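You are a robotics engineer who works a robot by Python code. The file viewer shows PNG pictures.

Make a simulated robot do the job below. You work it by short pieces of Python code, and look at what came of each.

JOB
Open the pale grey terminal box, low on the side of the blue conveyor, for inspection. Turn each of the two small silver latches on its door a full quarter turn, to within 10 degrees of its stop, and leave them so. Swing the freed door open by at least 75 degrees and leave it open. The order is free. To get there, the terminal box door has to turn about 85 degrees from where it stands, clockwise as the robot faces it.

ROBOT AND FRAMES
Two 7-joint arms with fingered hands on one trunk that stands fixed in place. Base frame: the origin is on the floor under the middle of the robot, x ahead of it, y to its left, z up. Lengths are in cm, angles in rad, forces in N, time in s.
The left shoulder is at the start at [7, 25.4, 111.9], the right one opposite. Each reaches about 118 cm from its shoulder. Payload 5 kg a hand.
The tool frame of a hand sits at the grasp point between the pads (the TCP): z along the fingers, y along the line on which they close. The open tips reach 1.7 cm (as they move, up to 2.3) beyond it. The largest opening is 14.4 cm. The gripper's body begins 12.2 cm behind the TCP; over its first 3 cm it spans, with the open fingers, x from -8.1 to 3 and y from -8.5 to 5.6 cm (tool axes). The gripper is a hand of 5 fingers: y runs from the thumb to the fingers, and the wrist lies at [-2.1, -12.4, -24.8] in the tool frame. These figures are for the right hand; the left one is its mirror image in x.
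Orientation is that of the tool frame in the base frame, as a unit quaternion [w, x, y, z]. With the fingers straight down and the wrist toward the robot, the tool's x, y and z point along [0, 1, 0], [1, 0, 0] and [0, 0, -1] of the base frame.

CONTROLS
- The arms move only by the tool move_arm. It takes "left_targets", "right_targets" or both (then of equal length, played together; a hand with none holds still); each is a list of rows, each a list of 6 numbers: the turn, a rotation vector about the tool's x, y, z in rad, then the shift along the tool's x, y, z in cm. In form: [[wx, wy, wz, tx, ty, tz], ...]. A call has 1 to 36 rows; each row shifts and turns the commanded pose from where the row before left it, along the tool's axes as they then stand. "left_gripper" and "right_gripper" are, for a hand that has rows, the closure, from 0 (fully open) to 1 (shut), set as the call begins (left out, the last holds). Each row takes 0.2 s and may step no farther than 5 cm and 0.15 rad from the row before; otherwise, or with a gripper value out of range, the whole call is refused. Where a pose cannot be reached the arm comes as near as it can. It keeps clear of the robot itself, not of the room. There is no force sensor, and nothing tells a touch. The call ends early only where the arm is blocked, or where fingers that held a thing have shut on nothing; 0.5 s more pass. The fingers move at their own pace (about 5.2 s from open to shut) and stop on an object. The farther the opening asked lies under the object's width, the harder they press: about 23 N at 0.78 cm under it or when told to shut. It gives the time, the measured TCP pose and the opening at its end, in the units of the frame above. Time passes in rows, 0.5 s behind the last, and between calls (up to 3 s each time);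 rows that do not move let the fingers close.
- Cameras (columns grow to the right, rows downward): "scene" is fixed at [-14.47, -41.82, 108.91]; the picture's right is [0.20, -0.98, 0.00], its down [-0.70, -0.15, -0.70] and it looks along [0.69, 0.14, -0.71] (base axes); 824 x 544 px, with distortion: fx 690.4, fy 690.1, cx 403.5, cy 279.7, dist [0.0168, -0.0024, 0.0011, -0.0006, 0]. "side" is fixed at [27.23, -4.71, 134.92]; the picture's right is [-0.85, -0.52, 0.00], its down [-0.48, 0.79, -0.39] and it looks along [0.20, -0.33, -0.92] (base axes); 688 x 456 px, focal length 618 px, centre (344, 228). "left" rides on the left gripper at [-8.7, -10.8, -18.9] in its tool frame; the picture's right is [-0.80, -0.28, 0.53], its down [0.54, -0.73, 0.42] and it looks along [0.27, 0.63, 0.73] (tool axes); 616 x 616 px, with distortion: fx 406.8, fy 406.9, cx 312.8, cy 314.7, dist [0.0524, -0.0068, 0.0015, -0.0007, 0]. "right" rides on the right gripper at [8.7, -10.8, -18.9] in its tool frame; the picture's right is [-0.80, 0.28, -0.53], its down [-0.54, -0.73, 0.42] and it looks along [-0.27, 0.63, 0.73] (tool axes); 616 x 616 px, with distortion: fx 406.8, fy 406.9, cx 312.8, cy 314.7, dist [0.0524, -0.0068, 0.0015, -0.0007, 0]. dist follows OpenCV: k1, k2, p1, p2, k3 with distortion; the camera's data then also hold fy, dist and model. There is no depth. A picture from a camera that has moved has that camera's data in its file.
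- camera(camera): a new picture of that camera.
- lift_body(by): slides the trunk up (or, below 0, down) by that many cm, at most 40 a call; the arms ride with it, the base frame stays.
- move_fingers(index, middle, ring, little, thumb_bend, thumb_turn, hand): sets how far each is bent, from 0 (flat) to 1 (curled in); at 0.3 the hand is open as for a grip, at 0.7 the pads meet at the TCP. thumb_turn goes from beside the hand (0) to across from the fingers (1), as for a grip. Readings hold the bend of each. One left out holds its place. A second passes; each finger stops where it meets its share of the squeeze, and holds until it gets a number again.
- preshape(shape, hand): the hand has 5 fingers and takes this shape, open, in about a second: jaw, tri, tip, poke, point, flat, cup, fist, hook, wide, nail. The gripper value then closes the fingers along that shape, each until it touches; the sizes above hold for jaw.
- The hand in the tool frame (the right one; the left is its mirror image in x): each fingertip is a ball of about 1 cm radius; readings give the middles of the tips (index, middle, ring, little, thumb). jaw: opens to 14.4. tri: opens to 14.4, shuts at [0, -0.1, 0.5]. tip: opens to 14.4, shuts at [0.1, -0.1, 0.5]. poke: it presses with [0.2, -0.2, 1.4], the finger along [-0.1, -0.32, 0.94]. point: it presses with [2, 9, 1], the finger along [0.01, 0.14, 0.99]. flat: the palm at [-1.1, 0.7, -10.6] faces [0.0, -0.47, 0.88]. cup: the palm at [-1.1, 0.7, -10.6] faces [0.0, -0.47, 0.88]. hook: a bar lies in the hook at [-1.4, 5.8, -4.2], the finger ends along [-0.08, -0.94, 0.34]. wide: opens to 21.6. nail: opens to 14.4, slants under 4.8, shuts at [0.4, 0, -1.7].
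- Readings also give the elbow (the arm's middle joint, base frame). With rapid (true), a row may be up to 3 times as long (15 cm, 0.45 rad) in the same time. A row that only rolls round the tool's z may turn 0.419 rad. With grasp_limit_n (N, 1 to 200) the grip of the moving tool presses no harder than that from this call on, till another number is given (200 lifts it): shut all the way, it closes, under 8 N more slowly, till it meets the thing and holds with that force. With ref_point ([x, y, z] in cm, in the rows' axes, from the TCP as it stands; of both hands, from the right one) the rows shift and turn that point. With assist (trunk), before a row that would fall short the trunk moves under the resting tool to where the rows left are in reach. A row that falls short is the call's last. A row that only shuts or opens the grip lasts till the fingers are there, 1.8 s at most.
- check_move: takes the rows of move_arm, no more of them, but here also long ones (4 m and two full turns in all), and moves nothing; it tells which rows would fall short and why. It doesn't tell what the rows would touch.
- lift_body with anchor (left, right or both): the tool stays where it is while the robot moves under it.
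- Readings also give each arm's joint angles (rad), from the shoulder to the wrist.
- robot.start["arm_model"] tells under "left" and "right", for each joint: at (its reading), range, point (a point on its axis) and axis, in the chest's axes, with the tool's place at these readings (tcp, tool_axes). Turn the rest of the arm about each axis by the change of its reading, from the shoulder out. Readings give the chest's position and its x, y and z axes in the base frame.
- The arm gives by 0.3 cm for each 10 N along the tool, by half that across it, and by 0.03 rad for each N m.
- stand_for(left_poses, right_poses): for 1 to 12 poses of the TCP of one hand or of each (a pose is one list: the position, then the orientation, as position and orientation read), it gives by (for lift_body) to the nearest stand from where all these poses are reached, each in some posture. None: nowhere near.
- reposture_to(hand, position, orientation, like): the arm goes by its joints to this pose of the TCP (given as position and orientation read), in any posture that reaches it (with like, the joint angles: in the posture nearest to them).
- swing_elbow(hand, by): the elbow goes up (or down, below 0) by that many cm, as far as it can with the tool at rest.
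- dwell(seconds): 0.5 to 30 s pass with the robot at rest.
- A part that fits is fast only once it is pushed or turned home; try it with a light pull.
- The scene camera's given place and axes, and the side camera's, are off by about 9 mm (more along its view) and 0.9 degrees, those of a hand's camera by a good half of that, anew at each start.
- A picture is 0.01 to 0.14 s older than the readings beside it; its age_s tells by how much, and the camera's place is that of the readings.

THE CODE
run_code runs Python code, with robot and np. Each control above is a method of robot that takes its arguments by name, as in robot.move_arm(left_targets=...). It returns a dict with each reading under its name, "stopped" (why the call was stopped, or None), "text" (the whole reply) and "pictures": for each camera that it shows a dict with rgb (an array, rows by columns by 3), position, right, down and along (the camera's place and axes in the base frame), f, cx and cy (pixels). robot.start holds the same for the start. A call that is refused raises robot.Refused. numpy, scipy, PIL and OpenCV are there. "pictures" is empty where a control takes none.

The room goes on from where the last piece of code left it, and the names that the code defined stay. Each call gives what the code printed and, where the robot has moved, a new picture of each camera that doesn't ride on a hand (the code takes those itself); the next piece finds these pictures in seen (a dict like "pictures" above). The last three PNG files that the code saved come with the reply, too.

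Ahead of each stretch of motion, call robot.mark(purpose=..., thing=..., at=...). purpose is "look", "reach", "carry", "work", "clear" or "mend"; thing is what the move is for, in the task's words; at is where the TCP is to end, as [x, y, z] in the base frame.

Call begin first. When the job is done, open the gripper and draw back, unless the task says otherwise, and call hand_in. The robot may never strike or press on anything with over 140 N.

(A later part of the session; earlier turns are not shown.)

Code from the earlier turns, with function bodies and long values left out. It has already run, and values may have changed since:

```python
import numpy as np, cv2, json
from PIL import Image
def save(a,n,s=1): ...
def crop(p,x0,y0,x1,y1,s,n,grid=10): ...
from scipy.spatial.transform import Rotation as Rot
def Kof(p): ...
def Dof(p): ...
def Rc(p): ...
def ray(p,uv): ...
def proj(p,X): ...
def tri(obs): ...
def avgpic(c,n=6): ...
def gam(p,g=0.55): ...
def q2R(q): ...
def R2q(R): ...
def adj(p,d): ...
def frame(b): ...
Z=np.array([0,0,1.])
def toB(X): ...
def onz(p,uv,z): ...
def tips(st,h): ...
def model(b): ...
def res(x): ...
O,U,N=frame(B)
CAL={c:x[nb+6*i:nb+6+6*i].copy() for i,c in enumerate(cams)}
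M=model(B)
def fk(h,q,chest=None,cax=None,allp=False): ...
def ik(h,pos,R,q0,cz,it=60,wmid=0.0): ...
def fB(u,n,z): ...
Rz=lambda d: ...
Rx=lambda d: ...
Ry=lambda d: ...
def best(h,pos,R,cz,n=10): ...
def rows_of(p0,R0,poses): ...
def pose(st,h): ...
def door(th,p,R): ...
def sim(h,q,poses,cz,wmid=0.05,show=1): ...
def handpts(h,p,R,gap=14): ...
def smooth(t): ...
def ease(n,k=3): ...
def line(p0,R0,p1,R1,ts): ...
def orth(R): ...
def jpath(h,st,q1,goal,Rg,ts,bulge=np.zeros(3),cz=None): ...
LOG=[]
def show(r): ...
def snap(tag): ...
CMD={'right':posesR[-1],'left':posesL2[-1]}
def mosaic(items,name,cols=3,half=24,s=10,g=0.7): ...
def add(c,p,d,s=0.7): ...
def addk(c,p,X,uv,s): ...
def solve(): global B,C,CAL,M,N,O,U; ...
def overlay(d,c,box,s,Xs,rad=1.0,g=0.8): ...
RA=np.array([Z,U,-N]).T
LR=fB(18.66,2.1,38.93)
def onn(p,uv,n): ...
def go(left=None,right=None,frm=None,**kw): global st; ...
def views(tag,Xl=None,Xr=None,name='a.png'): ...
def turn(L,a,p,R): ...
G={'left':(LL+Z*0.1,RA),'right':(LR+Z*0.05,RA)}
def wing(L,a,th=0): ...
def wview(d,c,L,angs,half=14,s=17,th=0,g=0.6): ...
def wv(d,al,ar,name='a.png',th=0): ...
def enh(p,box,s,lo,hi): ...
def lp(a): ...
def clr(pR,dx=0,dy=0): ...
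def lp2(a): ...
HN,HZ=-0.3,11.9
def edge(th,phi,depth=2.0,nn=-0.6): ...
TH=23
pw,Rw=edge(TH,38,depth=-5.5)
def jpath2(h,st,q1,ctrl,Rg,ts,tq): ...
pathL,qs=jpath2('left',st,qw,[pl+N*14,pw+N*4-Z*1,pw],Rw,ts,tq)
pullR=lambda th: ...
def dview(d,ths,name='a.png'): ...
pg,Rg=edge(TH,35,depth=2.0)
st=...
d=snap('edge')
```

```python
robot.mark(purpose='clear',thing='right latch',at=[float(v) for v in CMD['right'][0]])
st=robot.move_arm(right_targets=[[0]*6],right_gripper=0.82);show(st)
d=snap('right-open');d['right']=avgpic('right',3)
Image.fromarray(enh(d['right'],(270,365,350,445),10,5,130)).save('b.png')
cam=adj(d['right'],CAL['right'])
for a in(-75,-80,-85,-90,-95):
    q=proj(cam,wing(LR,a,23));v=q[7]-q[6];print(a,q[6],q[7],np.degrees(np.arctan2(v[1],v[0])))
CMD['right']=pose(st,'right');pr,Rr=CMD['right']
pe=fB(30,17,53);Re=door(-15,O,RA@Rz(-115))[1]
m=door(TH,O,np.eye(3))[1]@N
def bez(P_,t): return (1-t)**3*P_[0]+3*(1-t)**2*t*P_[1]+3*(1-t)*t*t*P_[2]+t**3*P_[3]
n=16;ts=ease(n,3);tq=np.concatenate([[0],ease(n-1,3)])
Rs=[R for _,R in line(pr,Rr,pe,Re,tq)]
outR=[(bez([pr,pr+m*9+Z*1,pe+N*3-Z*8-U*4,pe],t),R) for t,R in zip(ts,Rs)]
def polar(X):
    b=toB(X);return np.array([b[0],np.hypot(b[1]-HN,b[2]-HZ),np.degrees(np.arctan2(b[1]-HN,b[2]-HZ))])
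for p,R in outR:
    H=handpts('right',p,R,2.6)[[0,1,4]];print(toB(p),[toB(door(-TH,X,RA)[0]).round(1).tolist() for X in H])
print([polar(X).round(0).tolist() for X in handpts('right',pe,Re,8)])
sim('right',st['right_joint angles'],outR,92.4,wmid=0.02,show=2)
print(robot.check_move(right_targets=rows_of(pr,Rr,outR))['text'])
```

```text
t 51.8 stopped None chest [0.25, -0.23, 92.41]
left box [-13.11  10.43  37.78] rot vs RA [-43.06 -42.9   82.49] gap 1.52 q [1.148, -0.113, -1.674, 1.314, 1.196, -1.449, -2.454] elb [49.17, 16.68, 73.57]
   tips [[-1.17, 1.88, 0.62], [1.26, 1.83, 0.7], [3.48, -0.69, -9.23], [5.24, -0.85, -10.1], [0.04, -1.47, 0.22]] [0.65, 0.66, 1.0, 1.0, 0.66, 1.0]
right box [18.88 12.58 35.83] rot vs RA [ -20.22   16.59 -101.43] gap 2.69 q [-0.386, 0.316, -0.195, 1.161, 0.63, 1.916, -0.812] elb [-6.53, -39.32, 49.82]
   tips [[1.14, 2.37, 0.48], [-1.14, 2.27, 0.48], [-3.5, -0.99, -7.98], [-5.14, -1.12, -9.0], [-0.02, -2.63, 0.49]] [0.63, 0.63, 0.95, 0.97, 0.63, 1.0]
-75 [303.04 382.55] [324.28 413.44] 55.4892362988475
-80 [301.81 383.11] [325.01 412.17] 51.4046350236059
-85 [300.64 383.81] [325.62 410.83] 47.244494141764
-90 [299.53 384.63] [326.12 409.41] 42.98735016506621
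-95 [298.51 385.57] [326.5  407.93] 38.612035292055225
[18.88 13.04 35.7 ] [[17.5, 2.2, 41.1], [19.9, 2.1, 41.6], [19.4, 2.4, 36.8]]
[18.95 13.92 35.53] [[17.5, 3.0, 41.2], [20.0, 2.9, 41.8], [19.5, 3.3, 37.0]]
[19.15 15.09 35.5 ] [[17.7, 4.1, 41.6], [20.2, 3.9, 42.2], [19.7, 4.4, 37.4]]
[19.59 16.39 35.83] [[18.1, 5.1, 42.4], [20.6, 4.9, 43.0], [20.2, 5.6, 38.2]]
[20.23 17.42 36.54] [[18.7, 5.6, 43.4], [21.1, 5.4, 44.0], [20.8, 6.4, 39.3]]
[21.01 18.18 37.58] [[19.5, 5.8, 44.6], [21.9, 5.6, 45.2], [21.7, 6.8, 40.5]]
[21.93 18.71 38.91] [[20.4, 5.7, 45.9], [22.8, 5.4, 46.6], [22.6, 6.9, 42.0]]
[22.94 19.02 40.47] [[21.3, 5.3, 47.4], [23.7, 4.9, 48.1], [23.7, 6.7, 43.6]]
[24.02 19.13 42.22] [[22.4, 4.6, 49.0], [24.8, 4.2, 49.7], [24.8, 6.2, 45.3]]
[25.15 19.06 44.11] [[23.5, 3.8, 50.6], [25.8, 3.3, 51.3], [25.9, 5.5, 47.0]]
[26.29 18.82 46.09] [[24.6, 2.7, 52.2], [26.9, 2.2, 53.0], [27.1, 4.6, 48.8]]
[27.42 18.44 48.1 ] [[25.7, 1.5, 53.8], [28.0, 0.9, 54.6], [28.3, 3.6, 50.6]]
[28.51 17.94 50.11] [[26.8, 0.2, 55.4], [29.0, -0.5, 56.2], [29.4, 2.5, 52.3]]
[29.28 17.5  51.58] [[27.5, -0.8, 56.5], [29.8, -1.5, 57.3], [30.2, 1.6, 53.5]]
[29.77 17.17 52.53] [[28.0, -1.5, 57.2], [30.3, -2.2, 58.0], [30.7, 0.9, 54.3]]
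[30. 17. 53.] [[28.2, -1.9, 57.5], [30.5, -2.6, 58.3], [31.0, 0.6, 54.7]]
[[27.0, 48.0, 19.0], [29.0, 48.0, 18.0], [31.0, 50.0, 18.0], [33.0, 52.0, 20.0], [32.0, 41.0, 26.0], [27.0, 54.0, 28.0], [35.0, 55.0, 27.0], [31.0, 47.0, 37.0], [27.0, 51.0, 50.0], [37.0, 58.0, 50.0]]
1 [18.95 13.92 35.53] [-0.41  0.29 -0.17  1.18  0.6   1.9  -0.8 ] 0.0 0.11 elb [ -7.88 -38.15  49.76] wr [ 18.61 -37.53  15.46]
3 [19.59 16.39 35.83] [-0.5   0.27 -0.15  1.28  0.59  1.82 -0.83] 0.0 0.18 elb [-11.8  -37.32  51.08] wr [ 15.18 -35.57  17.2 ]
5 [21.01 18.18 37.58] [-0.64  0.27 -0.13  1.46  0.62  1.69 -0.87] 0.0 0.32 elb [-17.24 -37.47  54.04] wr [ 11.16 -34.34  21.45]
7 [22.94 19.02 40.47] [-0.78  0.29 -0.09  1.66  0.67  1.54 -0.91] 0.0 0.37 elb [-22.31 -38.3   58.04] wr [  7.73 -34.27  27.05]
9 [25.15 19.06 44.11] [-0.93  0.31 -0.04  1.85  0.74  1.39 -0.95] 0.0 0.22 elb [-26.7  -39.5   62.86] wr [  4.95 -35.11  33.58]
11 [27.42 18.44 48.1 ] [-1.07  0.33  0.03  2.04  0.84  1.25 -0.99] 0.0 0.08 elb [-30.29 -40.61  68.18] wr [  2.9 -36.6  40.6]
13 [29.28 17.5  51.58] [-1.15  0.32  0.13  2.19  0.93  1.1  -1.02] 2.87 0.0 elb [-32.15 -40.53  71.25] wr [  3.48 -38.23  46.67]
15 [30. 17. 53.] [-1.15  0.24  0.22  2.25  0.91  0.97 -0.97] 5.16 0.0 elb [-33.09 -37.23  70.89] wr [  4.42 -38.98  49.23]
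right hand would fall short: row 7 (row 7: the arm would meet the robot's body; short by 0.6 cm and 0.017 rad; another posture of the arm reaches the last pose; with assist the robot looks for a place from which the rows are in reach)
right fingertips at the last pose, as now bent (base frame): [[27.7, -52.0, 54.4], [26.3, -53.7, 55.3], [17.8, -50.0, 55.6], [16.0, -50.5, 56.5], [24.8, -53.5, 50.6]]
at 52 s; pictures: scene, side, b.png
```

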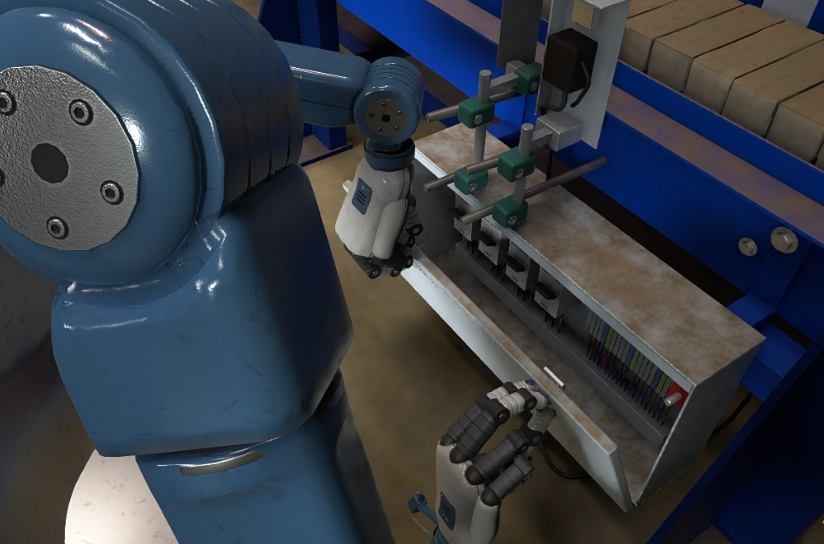

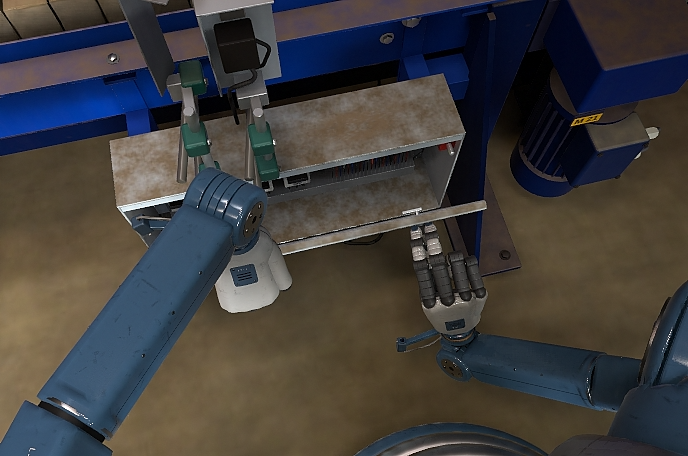

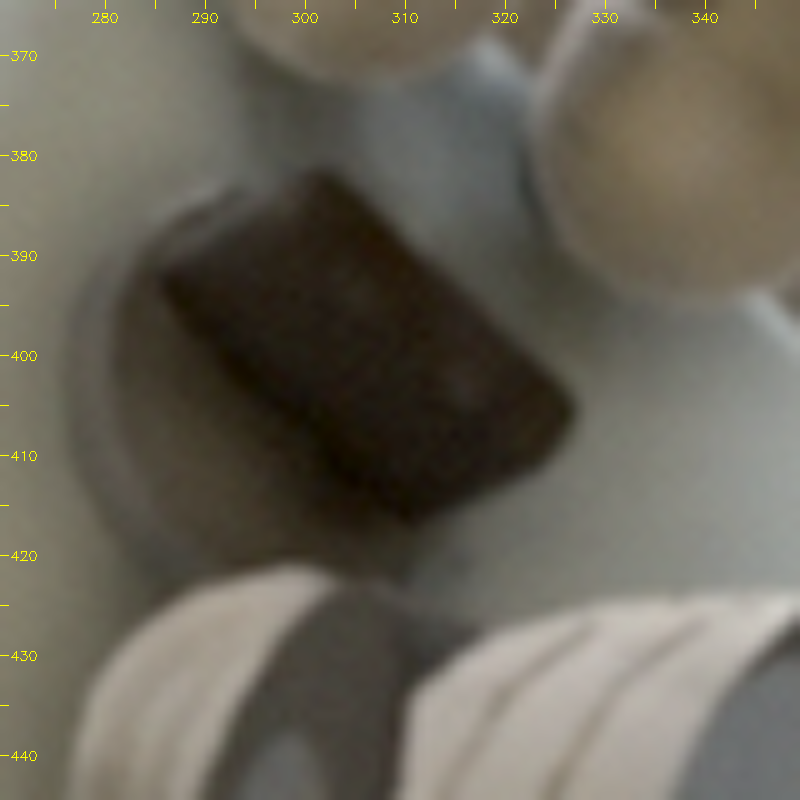

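```python
pe=fB(25,9,54);Re=door(-6,O,RA@Rz(-110))[1]
n=16;ts=ease(n,3);tq=np.concatenate([[0,0,0],ease(n-3,3)])
Rs=[R for _,R in line(pr,Rr,pe,Re,tq)]
outR=[(bez([pr,pr+m*8+Z*1,pe+N*5-Z*5-U*1,pe],t),R) for t,R in zip(ts,Rs)]
for p,R in outR:
    H=handpts('right',p,R,2.8)[[0,4,7,8]];print(toB(p),[toB(door(-TH,X,RA)[0]).round(1).tolist() for X in H])
print([polar(X).round(0).tolist() for X in handpts('right',pe,Re,3)])
sim('right',st['right_joint angles'],outR,92.4,wmid=0.02,show=2)
print(robot.check_move(right_targets=rows_of(pr,Rr,outR))['text'])
def arc(th): return edge(th,np.interp(th,[23,90],[35,66]),2.0)
print(robot.check_move(left_targets=rows_of(*CMD['left'],[arc(t) for t in range(25,96,5)]))['text'])
sim('left',st['left_joint angles'],[arc(t) for t in range(25,96,5)],92.4,wmid=0.02,show=2)
```

```text
[18.88 12.99 35.73] [[17.5, 2.1, 41.2], [19.4, 2.3, 36.7], [18.3, 12.6, 32.8], [12.9, 21.6, 26.6]]
[18.93 13.72 35.63] [[17.5, 2.8, 41.4], [19.5, 3.0, 36.9], [18.4, 13.4, 33.0], [13.0, 22.3, 26.8]]
[19.07 14.62 35.75] [[17.7, 3.6, 41.8], [19.6, 3.8, 37.3], [18.5, 14.1, 33.4], [13.1, 23.1, 27.3]]
[19.38 15.45 36.34] [[18.0, 4.1, 42.7], [19.9, 4.4, 38.2], [18.9, 14.8, 34.4], [13.5, 23.8, 28.4]]
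[19.81 15.91 37.36] [[18.4, 4.1, 43.8], [20.4, 4.5, 39.3], [19.3, 14.9, 35.8], [14.0, 24.1, 29.9]]
[20.33 16.03 38.74] [[18.9, 3.6, 45.1], [20.9, 4.1, 40.6], [19.9, 14.7, 37.5], [14.7, 24.1, 31.9]]
[20.93 15.86 40.39] [[19.4, 2.7, 46.5], [21.5, 3.4, 42.1], [20.6, 14.2, 39.5], [15.4, 23.9, 34.3]]
[21.56 15.42 42.24] [[20.1, 1.5, 47.9], [22.2, 2.4, 43.6], [21.3, 13.3, 41.5], [16.2, 23.2, 36.8]]
[22.22 14.77 44.22] [[20.7, 0.0, 49.4], [22.9, 1.2, 45.2], [22.1, 12.1, 43.7], [17.1, 22.3, 39.4]]
[22.86 13.94 46.26] [[21.3, -1.6, 50.9], [23.6, -0.3, 46.8], [22.8, 10.7, 45.8], [17.9, 21.2, 42.0]]
[23.48 12.96 48.26] [[21.9, -3.4, 52.3], [24.2, -1.8, 48.3], [23.5, 9.2, 47.8], [18.6, 19.8, 44.5]]
[24.03 11.89 50.17] [[22.4, -5.2, 53.6], [24.8, -3.5, 49.7], [24.1, 7.6, 49.7], [19.3, 18.4, 46.9]]
[24.5  10.75 51.9 ] [[22.9, -7.0, 54.6], [25.3, -5.1, 50.8], [24.6, 6.0, 51.5], [19.9, 16.9, 49.1]]
[24.79  9.87 53.04] [[23.1, -8.3, 55.3], [25.6, -6.3, 51.6], [24.9, 4.8, 52.6], [20.2, 15.8, 50.6]]
[24.94  9.29 53.7 ] [[23.3, -9.2, 55.6], [25.8, -7.0, 52.0], [25.1, 4.0, 53.3], [20.4, 15.1, 51.5]]
[25.  9. 54.] [[23.3, -9.6, 55.7], [25.8, -7.4, 52.2], [25.2, 3.6, 53.6], [20.5, 14.7, 52.0]]
[[23.0, 45.0, 11.0], [26.0, 46.0, 11.0], [28.0, 47.0, 11.0], [30.0, 48.0, 14.0], [26.0, 41.0, 13.0], [23.0, 50.0, 21.0], [31.0, 52.0, 21.0], [25.0, 42.0, 28.0], [21.0, 43.0, 44.0], [31.0, 49.0, 46.0]]
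1 [18.93 13.72 35.63] [-0.4   0.29 -0.17  1.16  0.6   1.91 -0.8 ] 0.0 0.1 elb [ -7.44 -38.17  49.62] wr [ 19.02 -37.79  15.29]
3 [19.38 15.45 36.34] [-0.45  0.27 -0.14  1.22  0.57  1.89 -0.81] 0.0 0.12 elb [ -9.67 -37.39  50.2 ] wr [ 17.26 -36.75  16.24]
5 [20.33 16.03 38.74] [-0.55  0.27 -0.11  1.38  0.59  1.77 -0.83] 0.0 0.23 elb [-13.82 -37.67  52.16] wr [ 15.12 -36.31  19.92]
7 [21.56 15.42 42.24] [-0.68  0.29 -0.07  1.59  0.64  1.61 -0.87] 0.0 0.4 elb [-18.46 -38.61  55.22] wr [ 13.17 -36.57  25.65]
9 [22.86 13.94 46.26] [-0.79  0.31 -0.01  1.79  0.71  1.43 -0.92] 0.0 0.36 elb [-22.23 -39.78  58.56] wr [ 12.   -37.62  32.06]
11 [24.03 11.89 50.17] [-0.88  0.33  0.07  1.97  0.81  1.26 -0.96] 0.0 0.27 elb [-25.06 -40.72  61.68] wr [ 11.54 -39.1   38.52]
13 [24.79  9.87 53.04] [-0.94  0.33  0.15  2.09  0.91  1.1  -1.01] 0.0 0.21 elb [-26.79 -40.95  63.69] wr [ 11.68 -40.48  43.72]
15 [25.  9. 54.] [-0.96  0.31  0.19  2.14  0.94  1.02 -1.03] 0.0 0.19 elb [-27.37 -40.43  64.1 ] wr [ 11.87 -41.03  45.7 ]
every row is in reach
right fingertips at the last pose, as now bent (base frame): [[36.7, -54.0, 55.7], [35.1, -55.7, 56.4], [26.7, -51.9, 55.1], [24.8, -52.3, 55.7], [34.4, -55.7, 51.5]]
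left hand would fall short: row 15 (row 15: the arm would meet the robot's body; short by 1.9 cm and 0.0 rad; no clear posture reaches the last pose from here; it does with the tool turned by [-0.07, 0.07, -0.244] rad about the base axes; with assist the robot looks for a place from which the rows are in reach)
left fingertips at the last pose, as now bent (base frame): [[49.2, -13.8, 7.7], [47.4, -15.5, 7.7], [40.1, -11.3, 13.9], [38.5, -12.1, 14.4], [49.1, -15.4, 10.8]]
1 [-13.    13.58  36.53] [ 1.13 -0.04 -1.71  1.45  1.13 -1.39 -2.37] 0.0 0.36 elb [48.85 20.03 72.13] wr [ 52.72 -22.32  63.72]
3 [-13.    17.64  33.75] [ 1.09  0.05 -1.77  1.6   1.   -1.31 -2.27] 0.0 0.45 elb [48.22 24.3  70.25] wr [ 48.3  -17.9   60.39]
5 [-13.    21.16  30.3 ] [ 1.04  0.12 -1.84  1.68  0.84 -1.23 -2.18] 0.0 0.52 elb [46.82 27.75 67.92] wr [ 44.31 -13.91  56.23]
7 [-13.    24.03  26.29] [ 0.97  0.18 -1.89  1.72  0.66 -1.15 -2.12] 0.0 0.58 elb [44.68 30.49 65.1 ] wr [ 40.82 -10.43  51.34]
9 [-13.    26.16  21.85] [ 0.88  0.22 -1.92  1.69  0.47 -1.06 -2.06] 0.0 0.62 elb [41.86 32.52 61.98] wr [37.91 -7.52 45.85]
11 [-13.    27.49  17.1 ] [ 0.78  0.25 -1.93  1.62  0.29 -0.96 -2.02] 0.0 0.63 elb [38.5  33.67 58.77] wr [35.64 -5.25 39.9 ]
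13 [-13.    27.97  12.2 ] [ 0.68  0.25 -1.91  1.49  0.1  -0.83 -1.97] 0.0 0.65 elb [34.83 33.68 55.66] wr [34.03 -3.64 33.64]
at 52 s; pictures: scene, side
```

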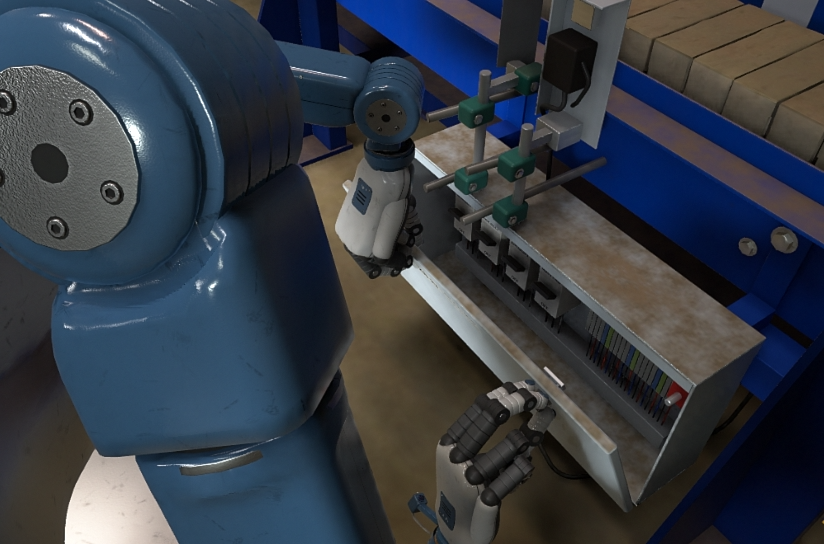

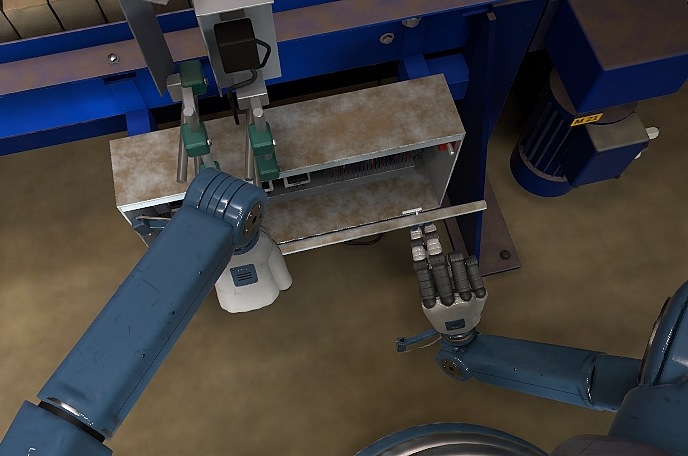

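```python
outR=[(bez([pr,pr+m*9+Z*1,pe+N*5-Z*5-U*1,pe],t),R) for t,R in zip(ts,Rs)]
c=robot.check_move(right_targets=rows_of(pr,Rr,outR))['text'];print(c[:150])
assert c.startswith('every')
robot.mark(purpose='clear',thing='right latch',at=[float(v) for v in pe])
go(right=outR,frm='cmd')
d0=snap('right-out')
assert st['stopped'] is None
def arc(th): return edge(th,np.interp(th,[23,90],[35,64]),2.0)
robot.mark(purpose='work',thing='swing the terminal box door open',at=[float(v) for v in arc(86)[0]])
go(left=[arc(23+35*t) for t in ease(14,2)],frm='cmd')
d=snap('arc58');dview(d,[58]);save(d['left']['rgb'],'left.png',1.2)
mosaic([(e[c],proj(adj(e[c],CAL[c]),door(t,M['doorTR'],RA)[0])[0]) for e,t in((d0,23),(d,58)) for c in('scene','side')],'b.png',cols=2,half=16,s=14)
```

```text
every row is in reach
right fingertips at the last pose, as now bent (base frame): [[36.7, -54.0, 55.7], [35.1, -55.7, 56.4], [26.7, -51.9, 55.1], [24
t 55.3 stopped None chest [0.23, -0.24, 92.65]
left box [-13.1   10.46  37.76] rot vs RA [-43.09 -42.93  82.33] gap 1.53 q [1.147, -0.112, -1.674, 1.312, 1.196, -1.445, -2.456] elb [48.79, 16.88, 73.46]
   tips [[-1.23, 1.82, 0.49], [1.26, 1.83, 0.7], [3.48, -0.69, -9.23], [5.24, -0.85, -10.1], [0.04, -1.47, 0.22]] [0.66, 0.66, 1.0, 1.0, 0.66, 1.0]
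right box [24.89  8.72 53.94] rot vs RA [   5.97   -4.17 -109.83] gap 2.81 q [-0.974, 0.421, 0.124, 2.136, 1.031, 1.119, -1.098] elb [-25.96, -44.77, 66.06]
   tips [[1.14, 2.37, 0.48], [-1.14, 2.33, 0.48], [-3.53, -1.01, -7.77], [-5.17, -1.16, -8.79], [0.0, -2.37, 0.41]] [0.63, 0.63, 0.95, 0.96, 0.62, 1.0]
t 58.6 stopped None chest [0.22, -0.19, 92.67]
left box [-13.19  23.36  26.72] rot vs RA [-30.98 -31.06  86.03] gap 1.61 q [0.913, 0.185, -1.801, 1.702, 0.67, -1.213, -2.199] elb [43.31, 30.38, 63.63]
   tips [[-1.21, 1.9, 0.61], [1.35, 1.88, 0.55], [3.48, -0.69, -9.23], [5.24, -0.85, -10.1], [0.14, -1.2, 0.21]] [0.64, 0.65, 1.0, 1.0, 0.65, 1.0]
right box [24.89  8.73 53.92] rot vs RA [   5.72   -4.17 -109.91] gap 2.81 q [-0.972, 0.421, 0.122, 2.133, 1.028, 1.122, -1.096] elb [-26.21, -45.01, 66.05]
   tips [[1.14, 2.37, 0.48], [-1.14, 2.33, 0.48], [-3.53, -1.01, -7.77], [-5.17, -1.16, -8.79], [0.0, -2.37, 0.41]] [0.63, 0.63, 0.95, 0.96, 0.62, 1.0]
tile origin 592 437
tile origin 470 191
tile origin 488 512
tile origin 481 287
at 59 s; pictures: scene, side, a.png, left.png, b.png
```

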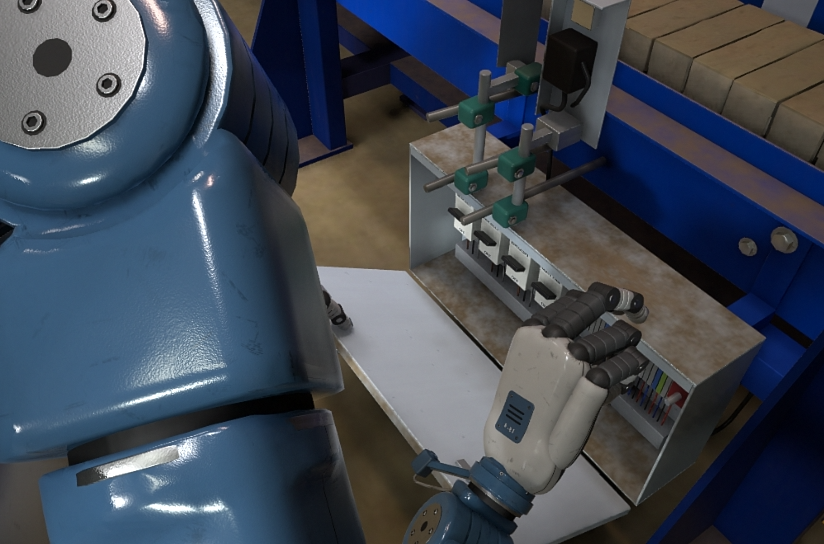

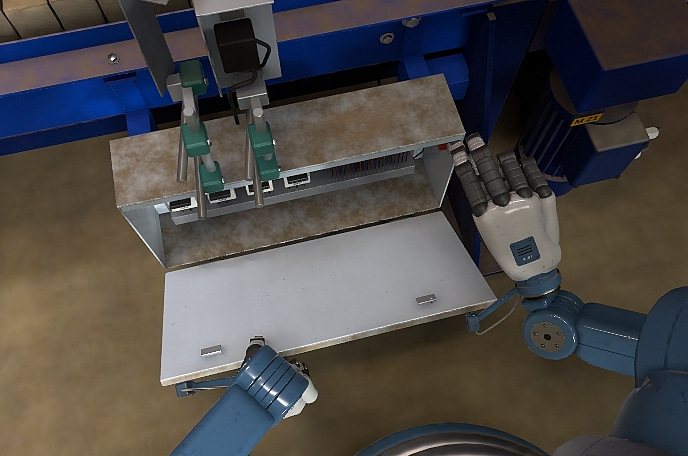

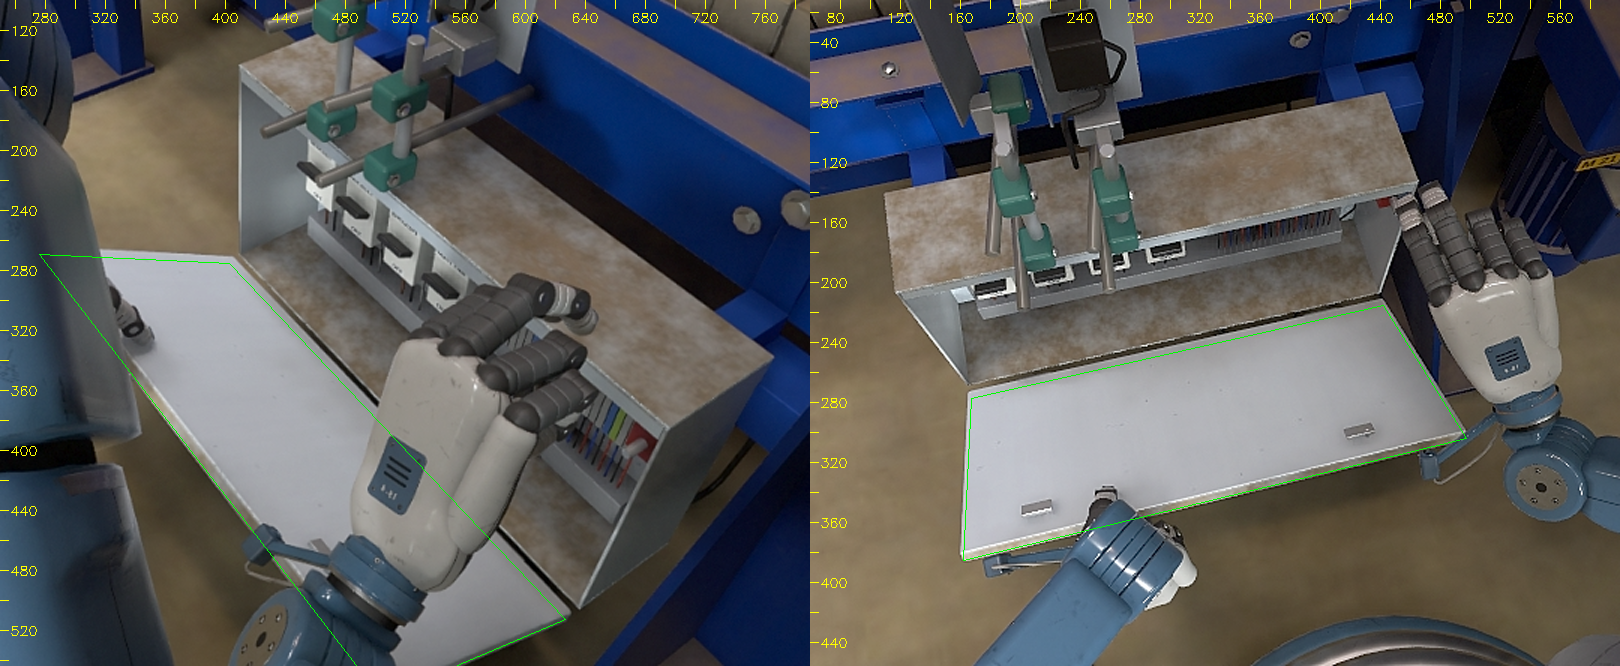

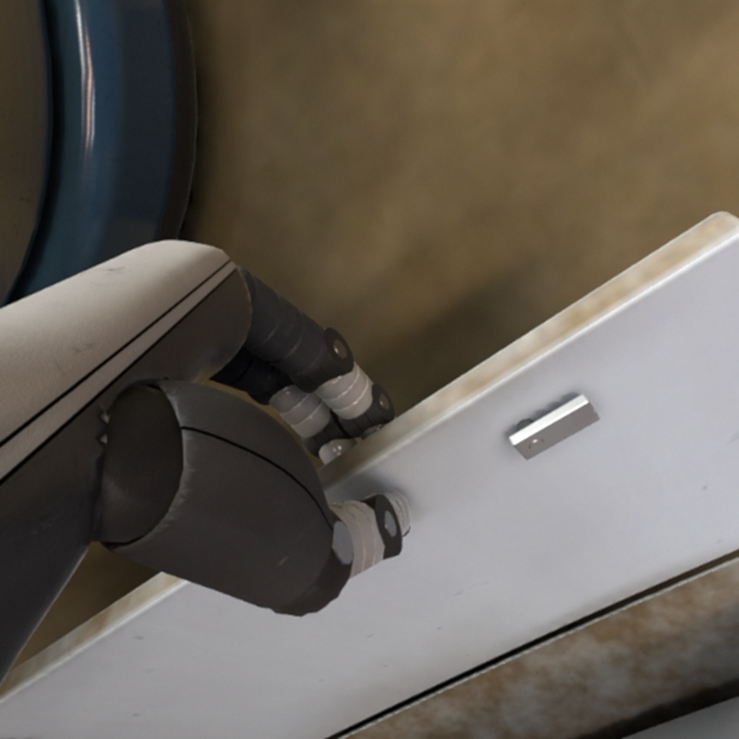

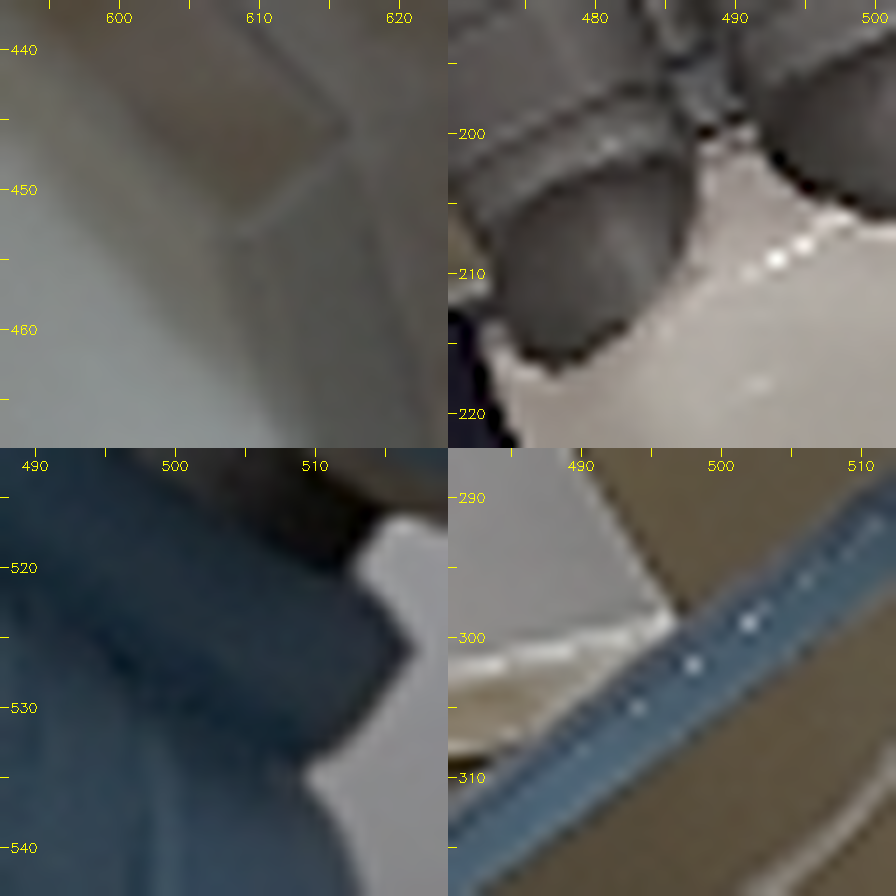

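```python
def arc(th): return edge(th,np.interp(th,[23,58,90],[35,35+29*35/67,66]),np.interp(th,[58,86],[2.0,2.2]))
go(left=[arc(58+28*t) for t in ease(13,3)],frm='cmd')
d=snap('arc86');dview(d,[86]);save(d['left']['rgb'],'left.png',1.2)
```

```text
t 61.6 stopped None chest [0.13, -0.11, 92.74]
left box [-13.19  27.39  13.86] rot vs RA [-19.63 -19.7   88.3 ] gap 1.59 q [0.682, 0.258, -1.883, 1.525, 0.154, -0.862, -2.028] elb [35.44, 34.16, 56.2]
   tips [[-1.27, 1.98, 0.59], [1.14, 1.92, 0.66], [3.48, -0.69, -9.23], [5.24, -0.85, -10.1], [-0.03, -1.18, 0.19]] [0.64, 0.64, 1.0, 1.0, 0.65, 1.0]
right box [24.84  8.74 53.98] rot vs RA [   5.72   -4.17 -109.91] gap 2.81 q [-0.97, 0.421, 0.122, 2.133, 1.03, 1.121, -1.098] elb [-26.32, -44.77, 65.7]
   tips [[1.14, 2.37, 0.48], [-1.14, 2.33, 0.48], [-3.53, -1.01, -7.77], [-5.17, -1.16, -8.79], [0.0, -2.37, 0.41]] [0.63, 0.63, 0.95, 0.96, 0.62, 1.0]
at 62 s; pictures: scene, side, a.png, left.png
```

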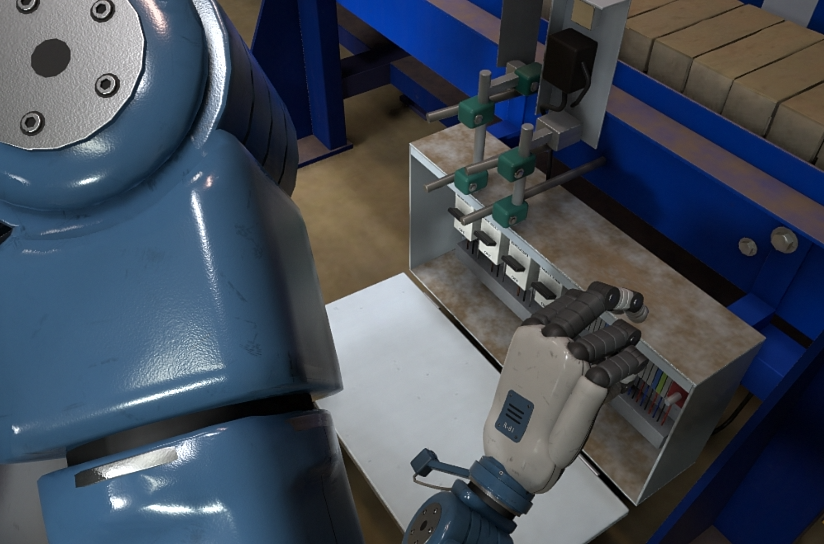

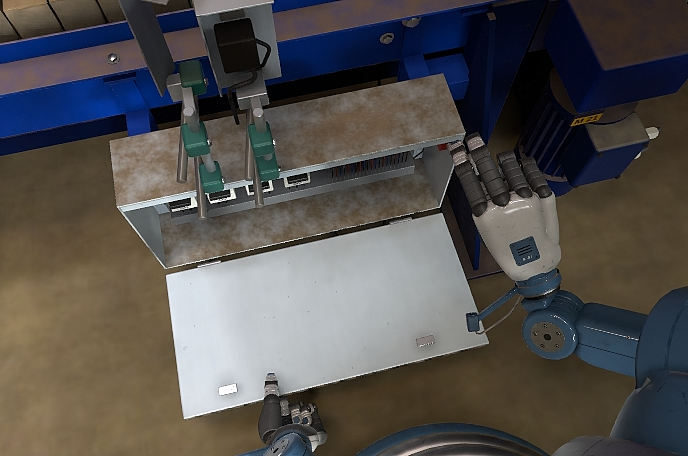

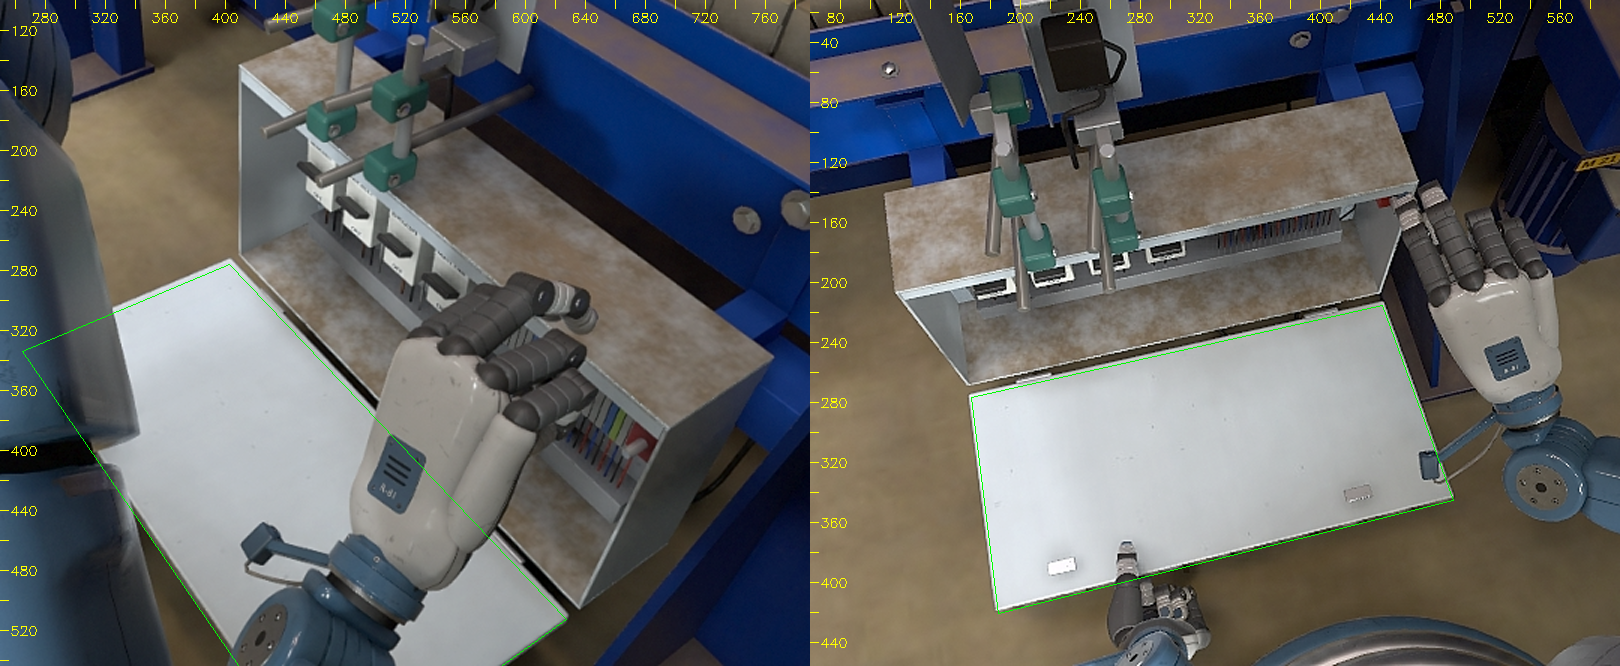

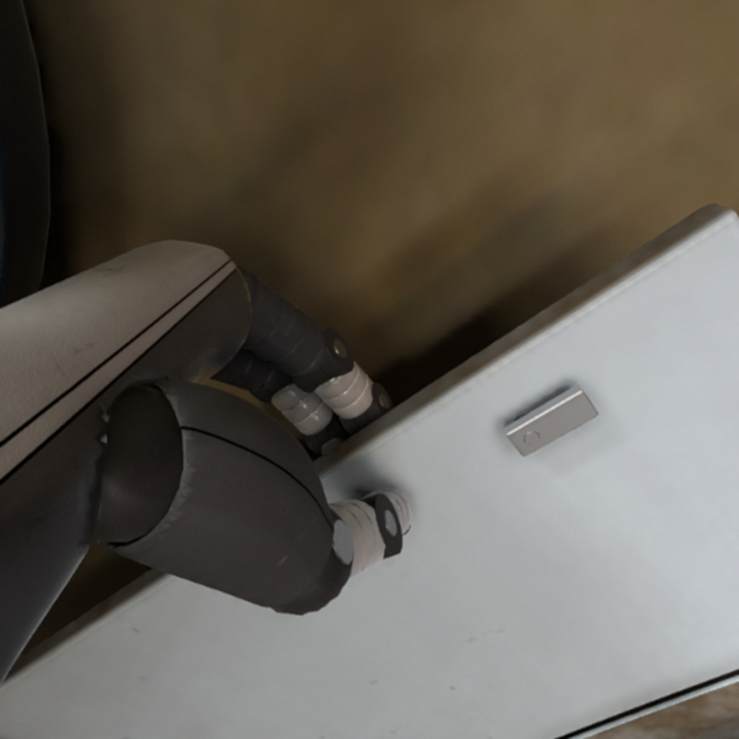

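```python
def door_angle(d):
    cam=adj(d['side'],CAL['side']);g=cv2.GaussianBlur(d['side']['rgb'].astype(np.float32).mean(2),(0,0),0.7)
    from scipy.ndimage import map_coordinates
    out=[]
    for th in np.arange(70,112,0.25):
        sc=0
        for su in(-1,1):
            X=[door(th,fB(su*29.95,-1.0,z),RA)[0] for z in (np.linspace(25,41,20) if su<0 else np.linspace(22,32,10))]
            q=proj(cam,X);sc+=(map_coordinates(g,[q[:,1],q[:,0]-su*0.7],order=1)-map_coordinates(g,[q[:,1],q[:,0]+su*0.7],order=1)).sum()
        out.append((sc,th))
    return max(out)[1]
print(door_angle(d))
robot.mark(purpose='clear',thing='terminal box door',at=[float(v) for v in CMD['left'][0]])
st=robot.move_arm(left_targets=[[0]*6],left_gripper=0.7);show(st)
d=snap('release');print(door_angle(d));save(d['left']['rgb'],'left.png',1.2)
Image.fromarray(np.hstack([crop(e['side'],160,350,340,456,4,None) for e in LOG[-2:]])).save('a.png')
```

```text
85.25
t 63.3 stopped None chest [0.15, -0.12, 92.73]
left box [-13.3   27.07  13.71] rot vs RA [-19.78 -19.85  88.19] gap 4.85 q [0.686, 0.253, -1.883, 1.518, 0.164, -0.86, -2.032] elb [35.52, 33.68, 56.54]
   tips [[-1.28, 3.59, 0.63], [1.26, 3.69, 0.64], [3.52, -1.0, -7.95], [5.08, -1.22, -8.81], [0.11, -3.31, 0.42]] [0.55, 0.55, 0.95, 0.96, 0.58, 1.0]
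right box [24.79  8.77 53.92] rot vs RA [   5.72   -4.17 -109.91] gap 2.81 q [-0.97, 0.419, 0.122, 2.135, 1.03, 1.121, -1.098] elb [-26.32, -44.77, 65.7]
   tips [[1.14, 2.37, 0.48], [-1.14, 2.33, 0.48], [-3.53, -1.01, -7.77], [-5.17, -1.16, -8.79], [0.0, -2.37, 0.41]] [0.63, 0.63, 0.95, 0.96, 0.62, 1.0]
88.25
at 63 s; pictures: scene, side, left.png, a.png
```

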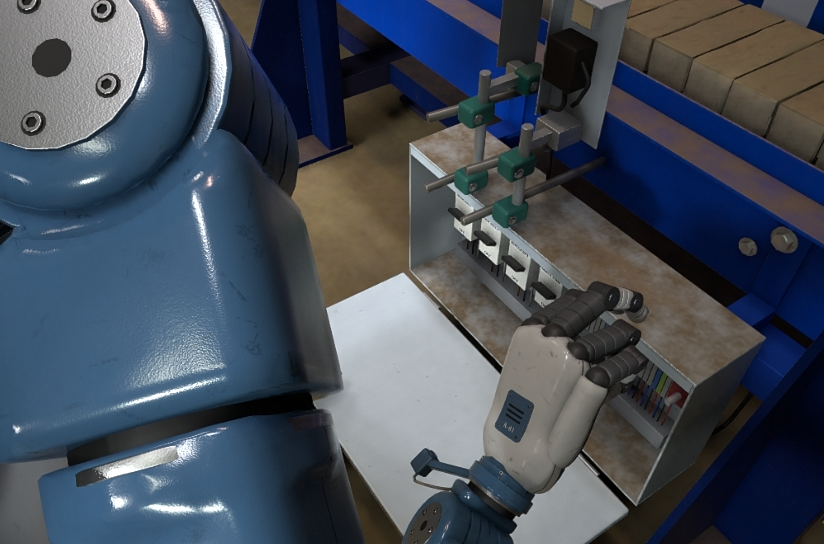

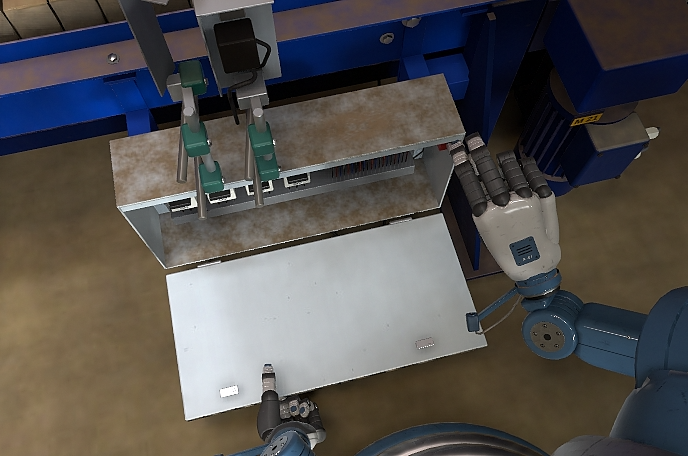

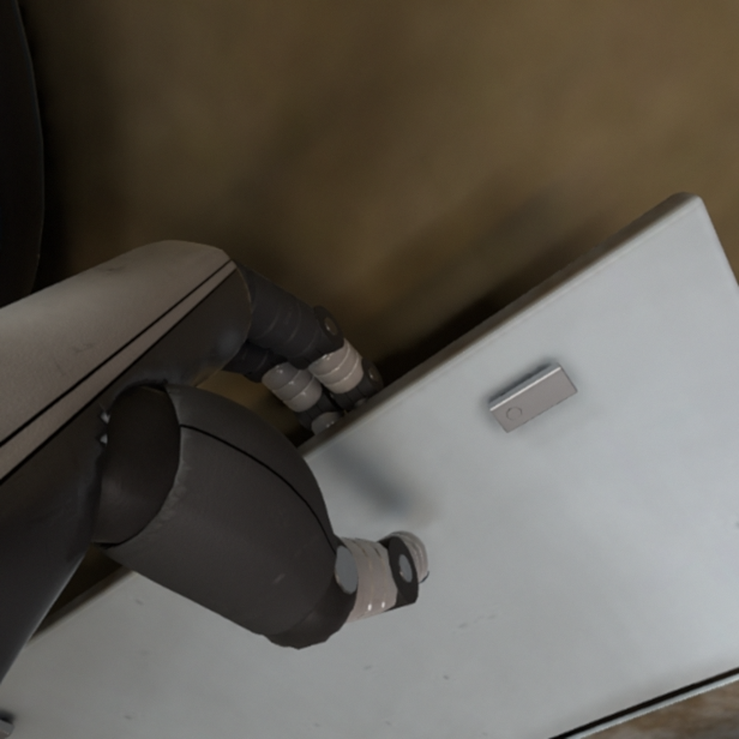

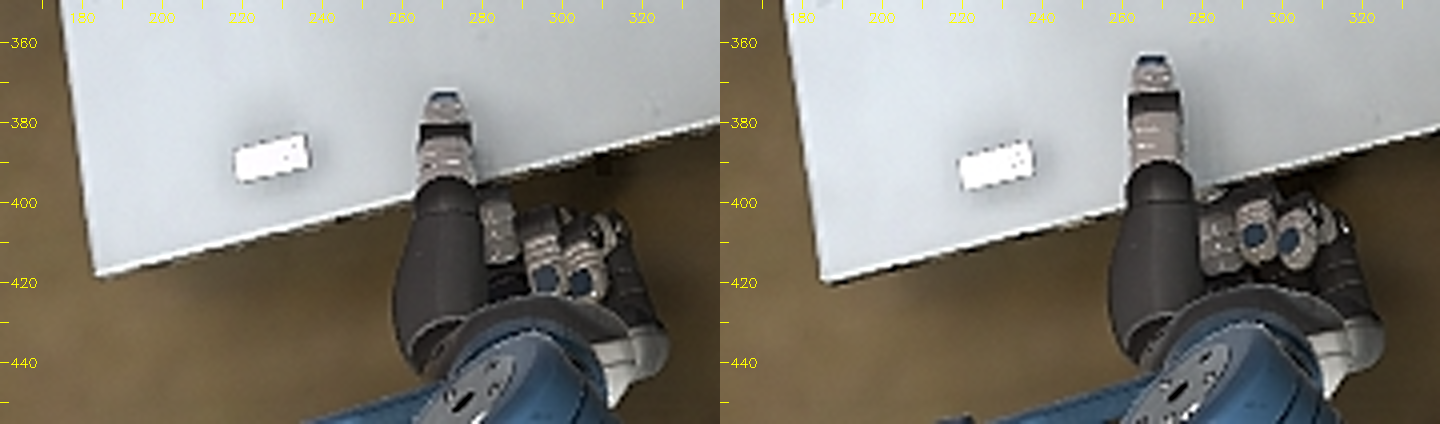

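```python
def arc2(th,yaw,depth=2.3,du=0):
    p,R=edge(th,np.interp(th,[86,95],[64.1,66]),depth);f=p+R@[0,3.4,0.5]
    Y=Rot.from_rotvec(Z*np.radians(yaw)).as_matrix();return f+Y@(p-f)+U*du,Y@R
print(robot.check_move(left_targets=rows_of(*CMD['left'],[arc2(90.5,-10),arc2(95,-18),arc2(95,-24,-1.5,-1.5),arc2(100,-24)]))['text'][:300])
robot.mark(purpose='work',thing='lower the terminal box door onto its stop',at=[float(v) for v in arc2(90.5,-10)[0]])
go(left=[arc2(86+4.5*t,-10*t) for t in ease(6,2)],frm='cmd')
d=snap('lower');print(door_angle(d));save(d['left']['rgb'],'left.png',1.2)
```

```text
every row is in reach
left fingertips at the last pose, as now bent (base frame): [[49.5, -14.1, 3.7], [47.0, -15.0, 3.6], [42.9, -10.3, 11.3], [41.1, -10.1, 11.8], [49.1, -17.0, 10.1]]
t 65.0 stopped None chest [0.12, -0.1, 92.75]
left box [-13.21  27.24  11.7 ] rot vs RA [-27.03 -11.82  90.49] gap 4.1 q [0.731, 0.255, -1.958, 1.461, 0.202, -0.703, -2.152] elb [37.06, 33.83, 57.44]
   tips [[-1.16, 2.9, 0.55], [1.26, 2.85, 0.52], [3.52, -1.0, -7.95], [5.08, -1.22, -8.81], [0.11, -3.31, 0.42]] [0.6, 0.6, 0.95, 0.96, 0.58, 1.0]
right box [24.81  8.78 53.92] rot vs RA [   5.83   -3.9  -109.68] gap 2.81 q [-0.97, 0.419, 0.122, 2.133, 1.03, 1.121, -1.096] elb [-26.32, -44.77, 65.7]
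   tips [[1.14, 2.37, 0.48], [-1.14, 2.33, 0.48], [-3.53, -1.01, -7.77], [-5.17, -1.16, -8.79], [0.0, -2.37, 0.41]] [0.63, 0.63, 0.95, 0.96, 0.62, 1.0]
91.0
at 65 s; pictures: scene, side, left.png
```

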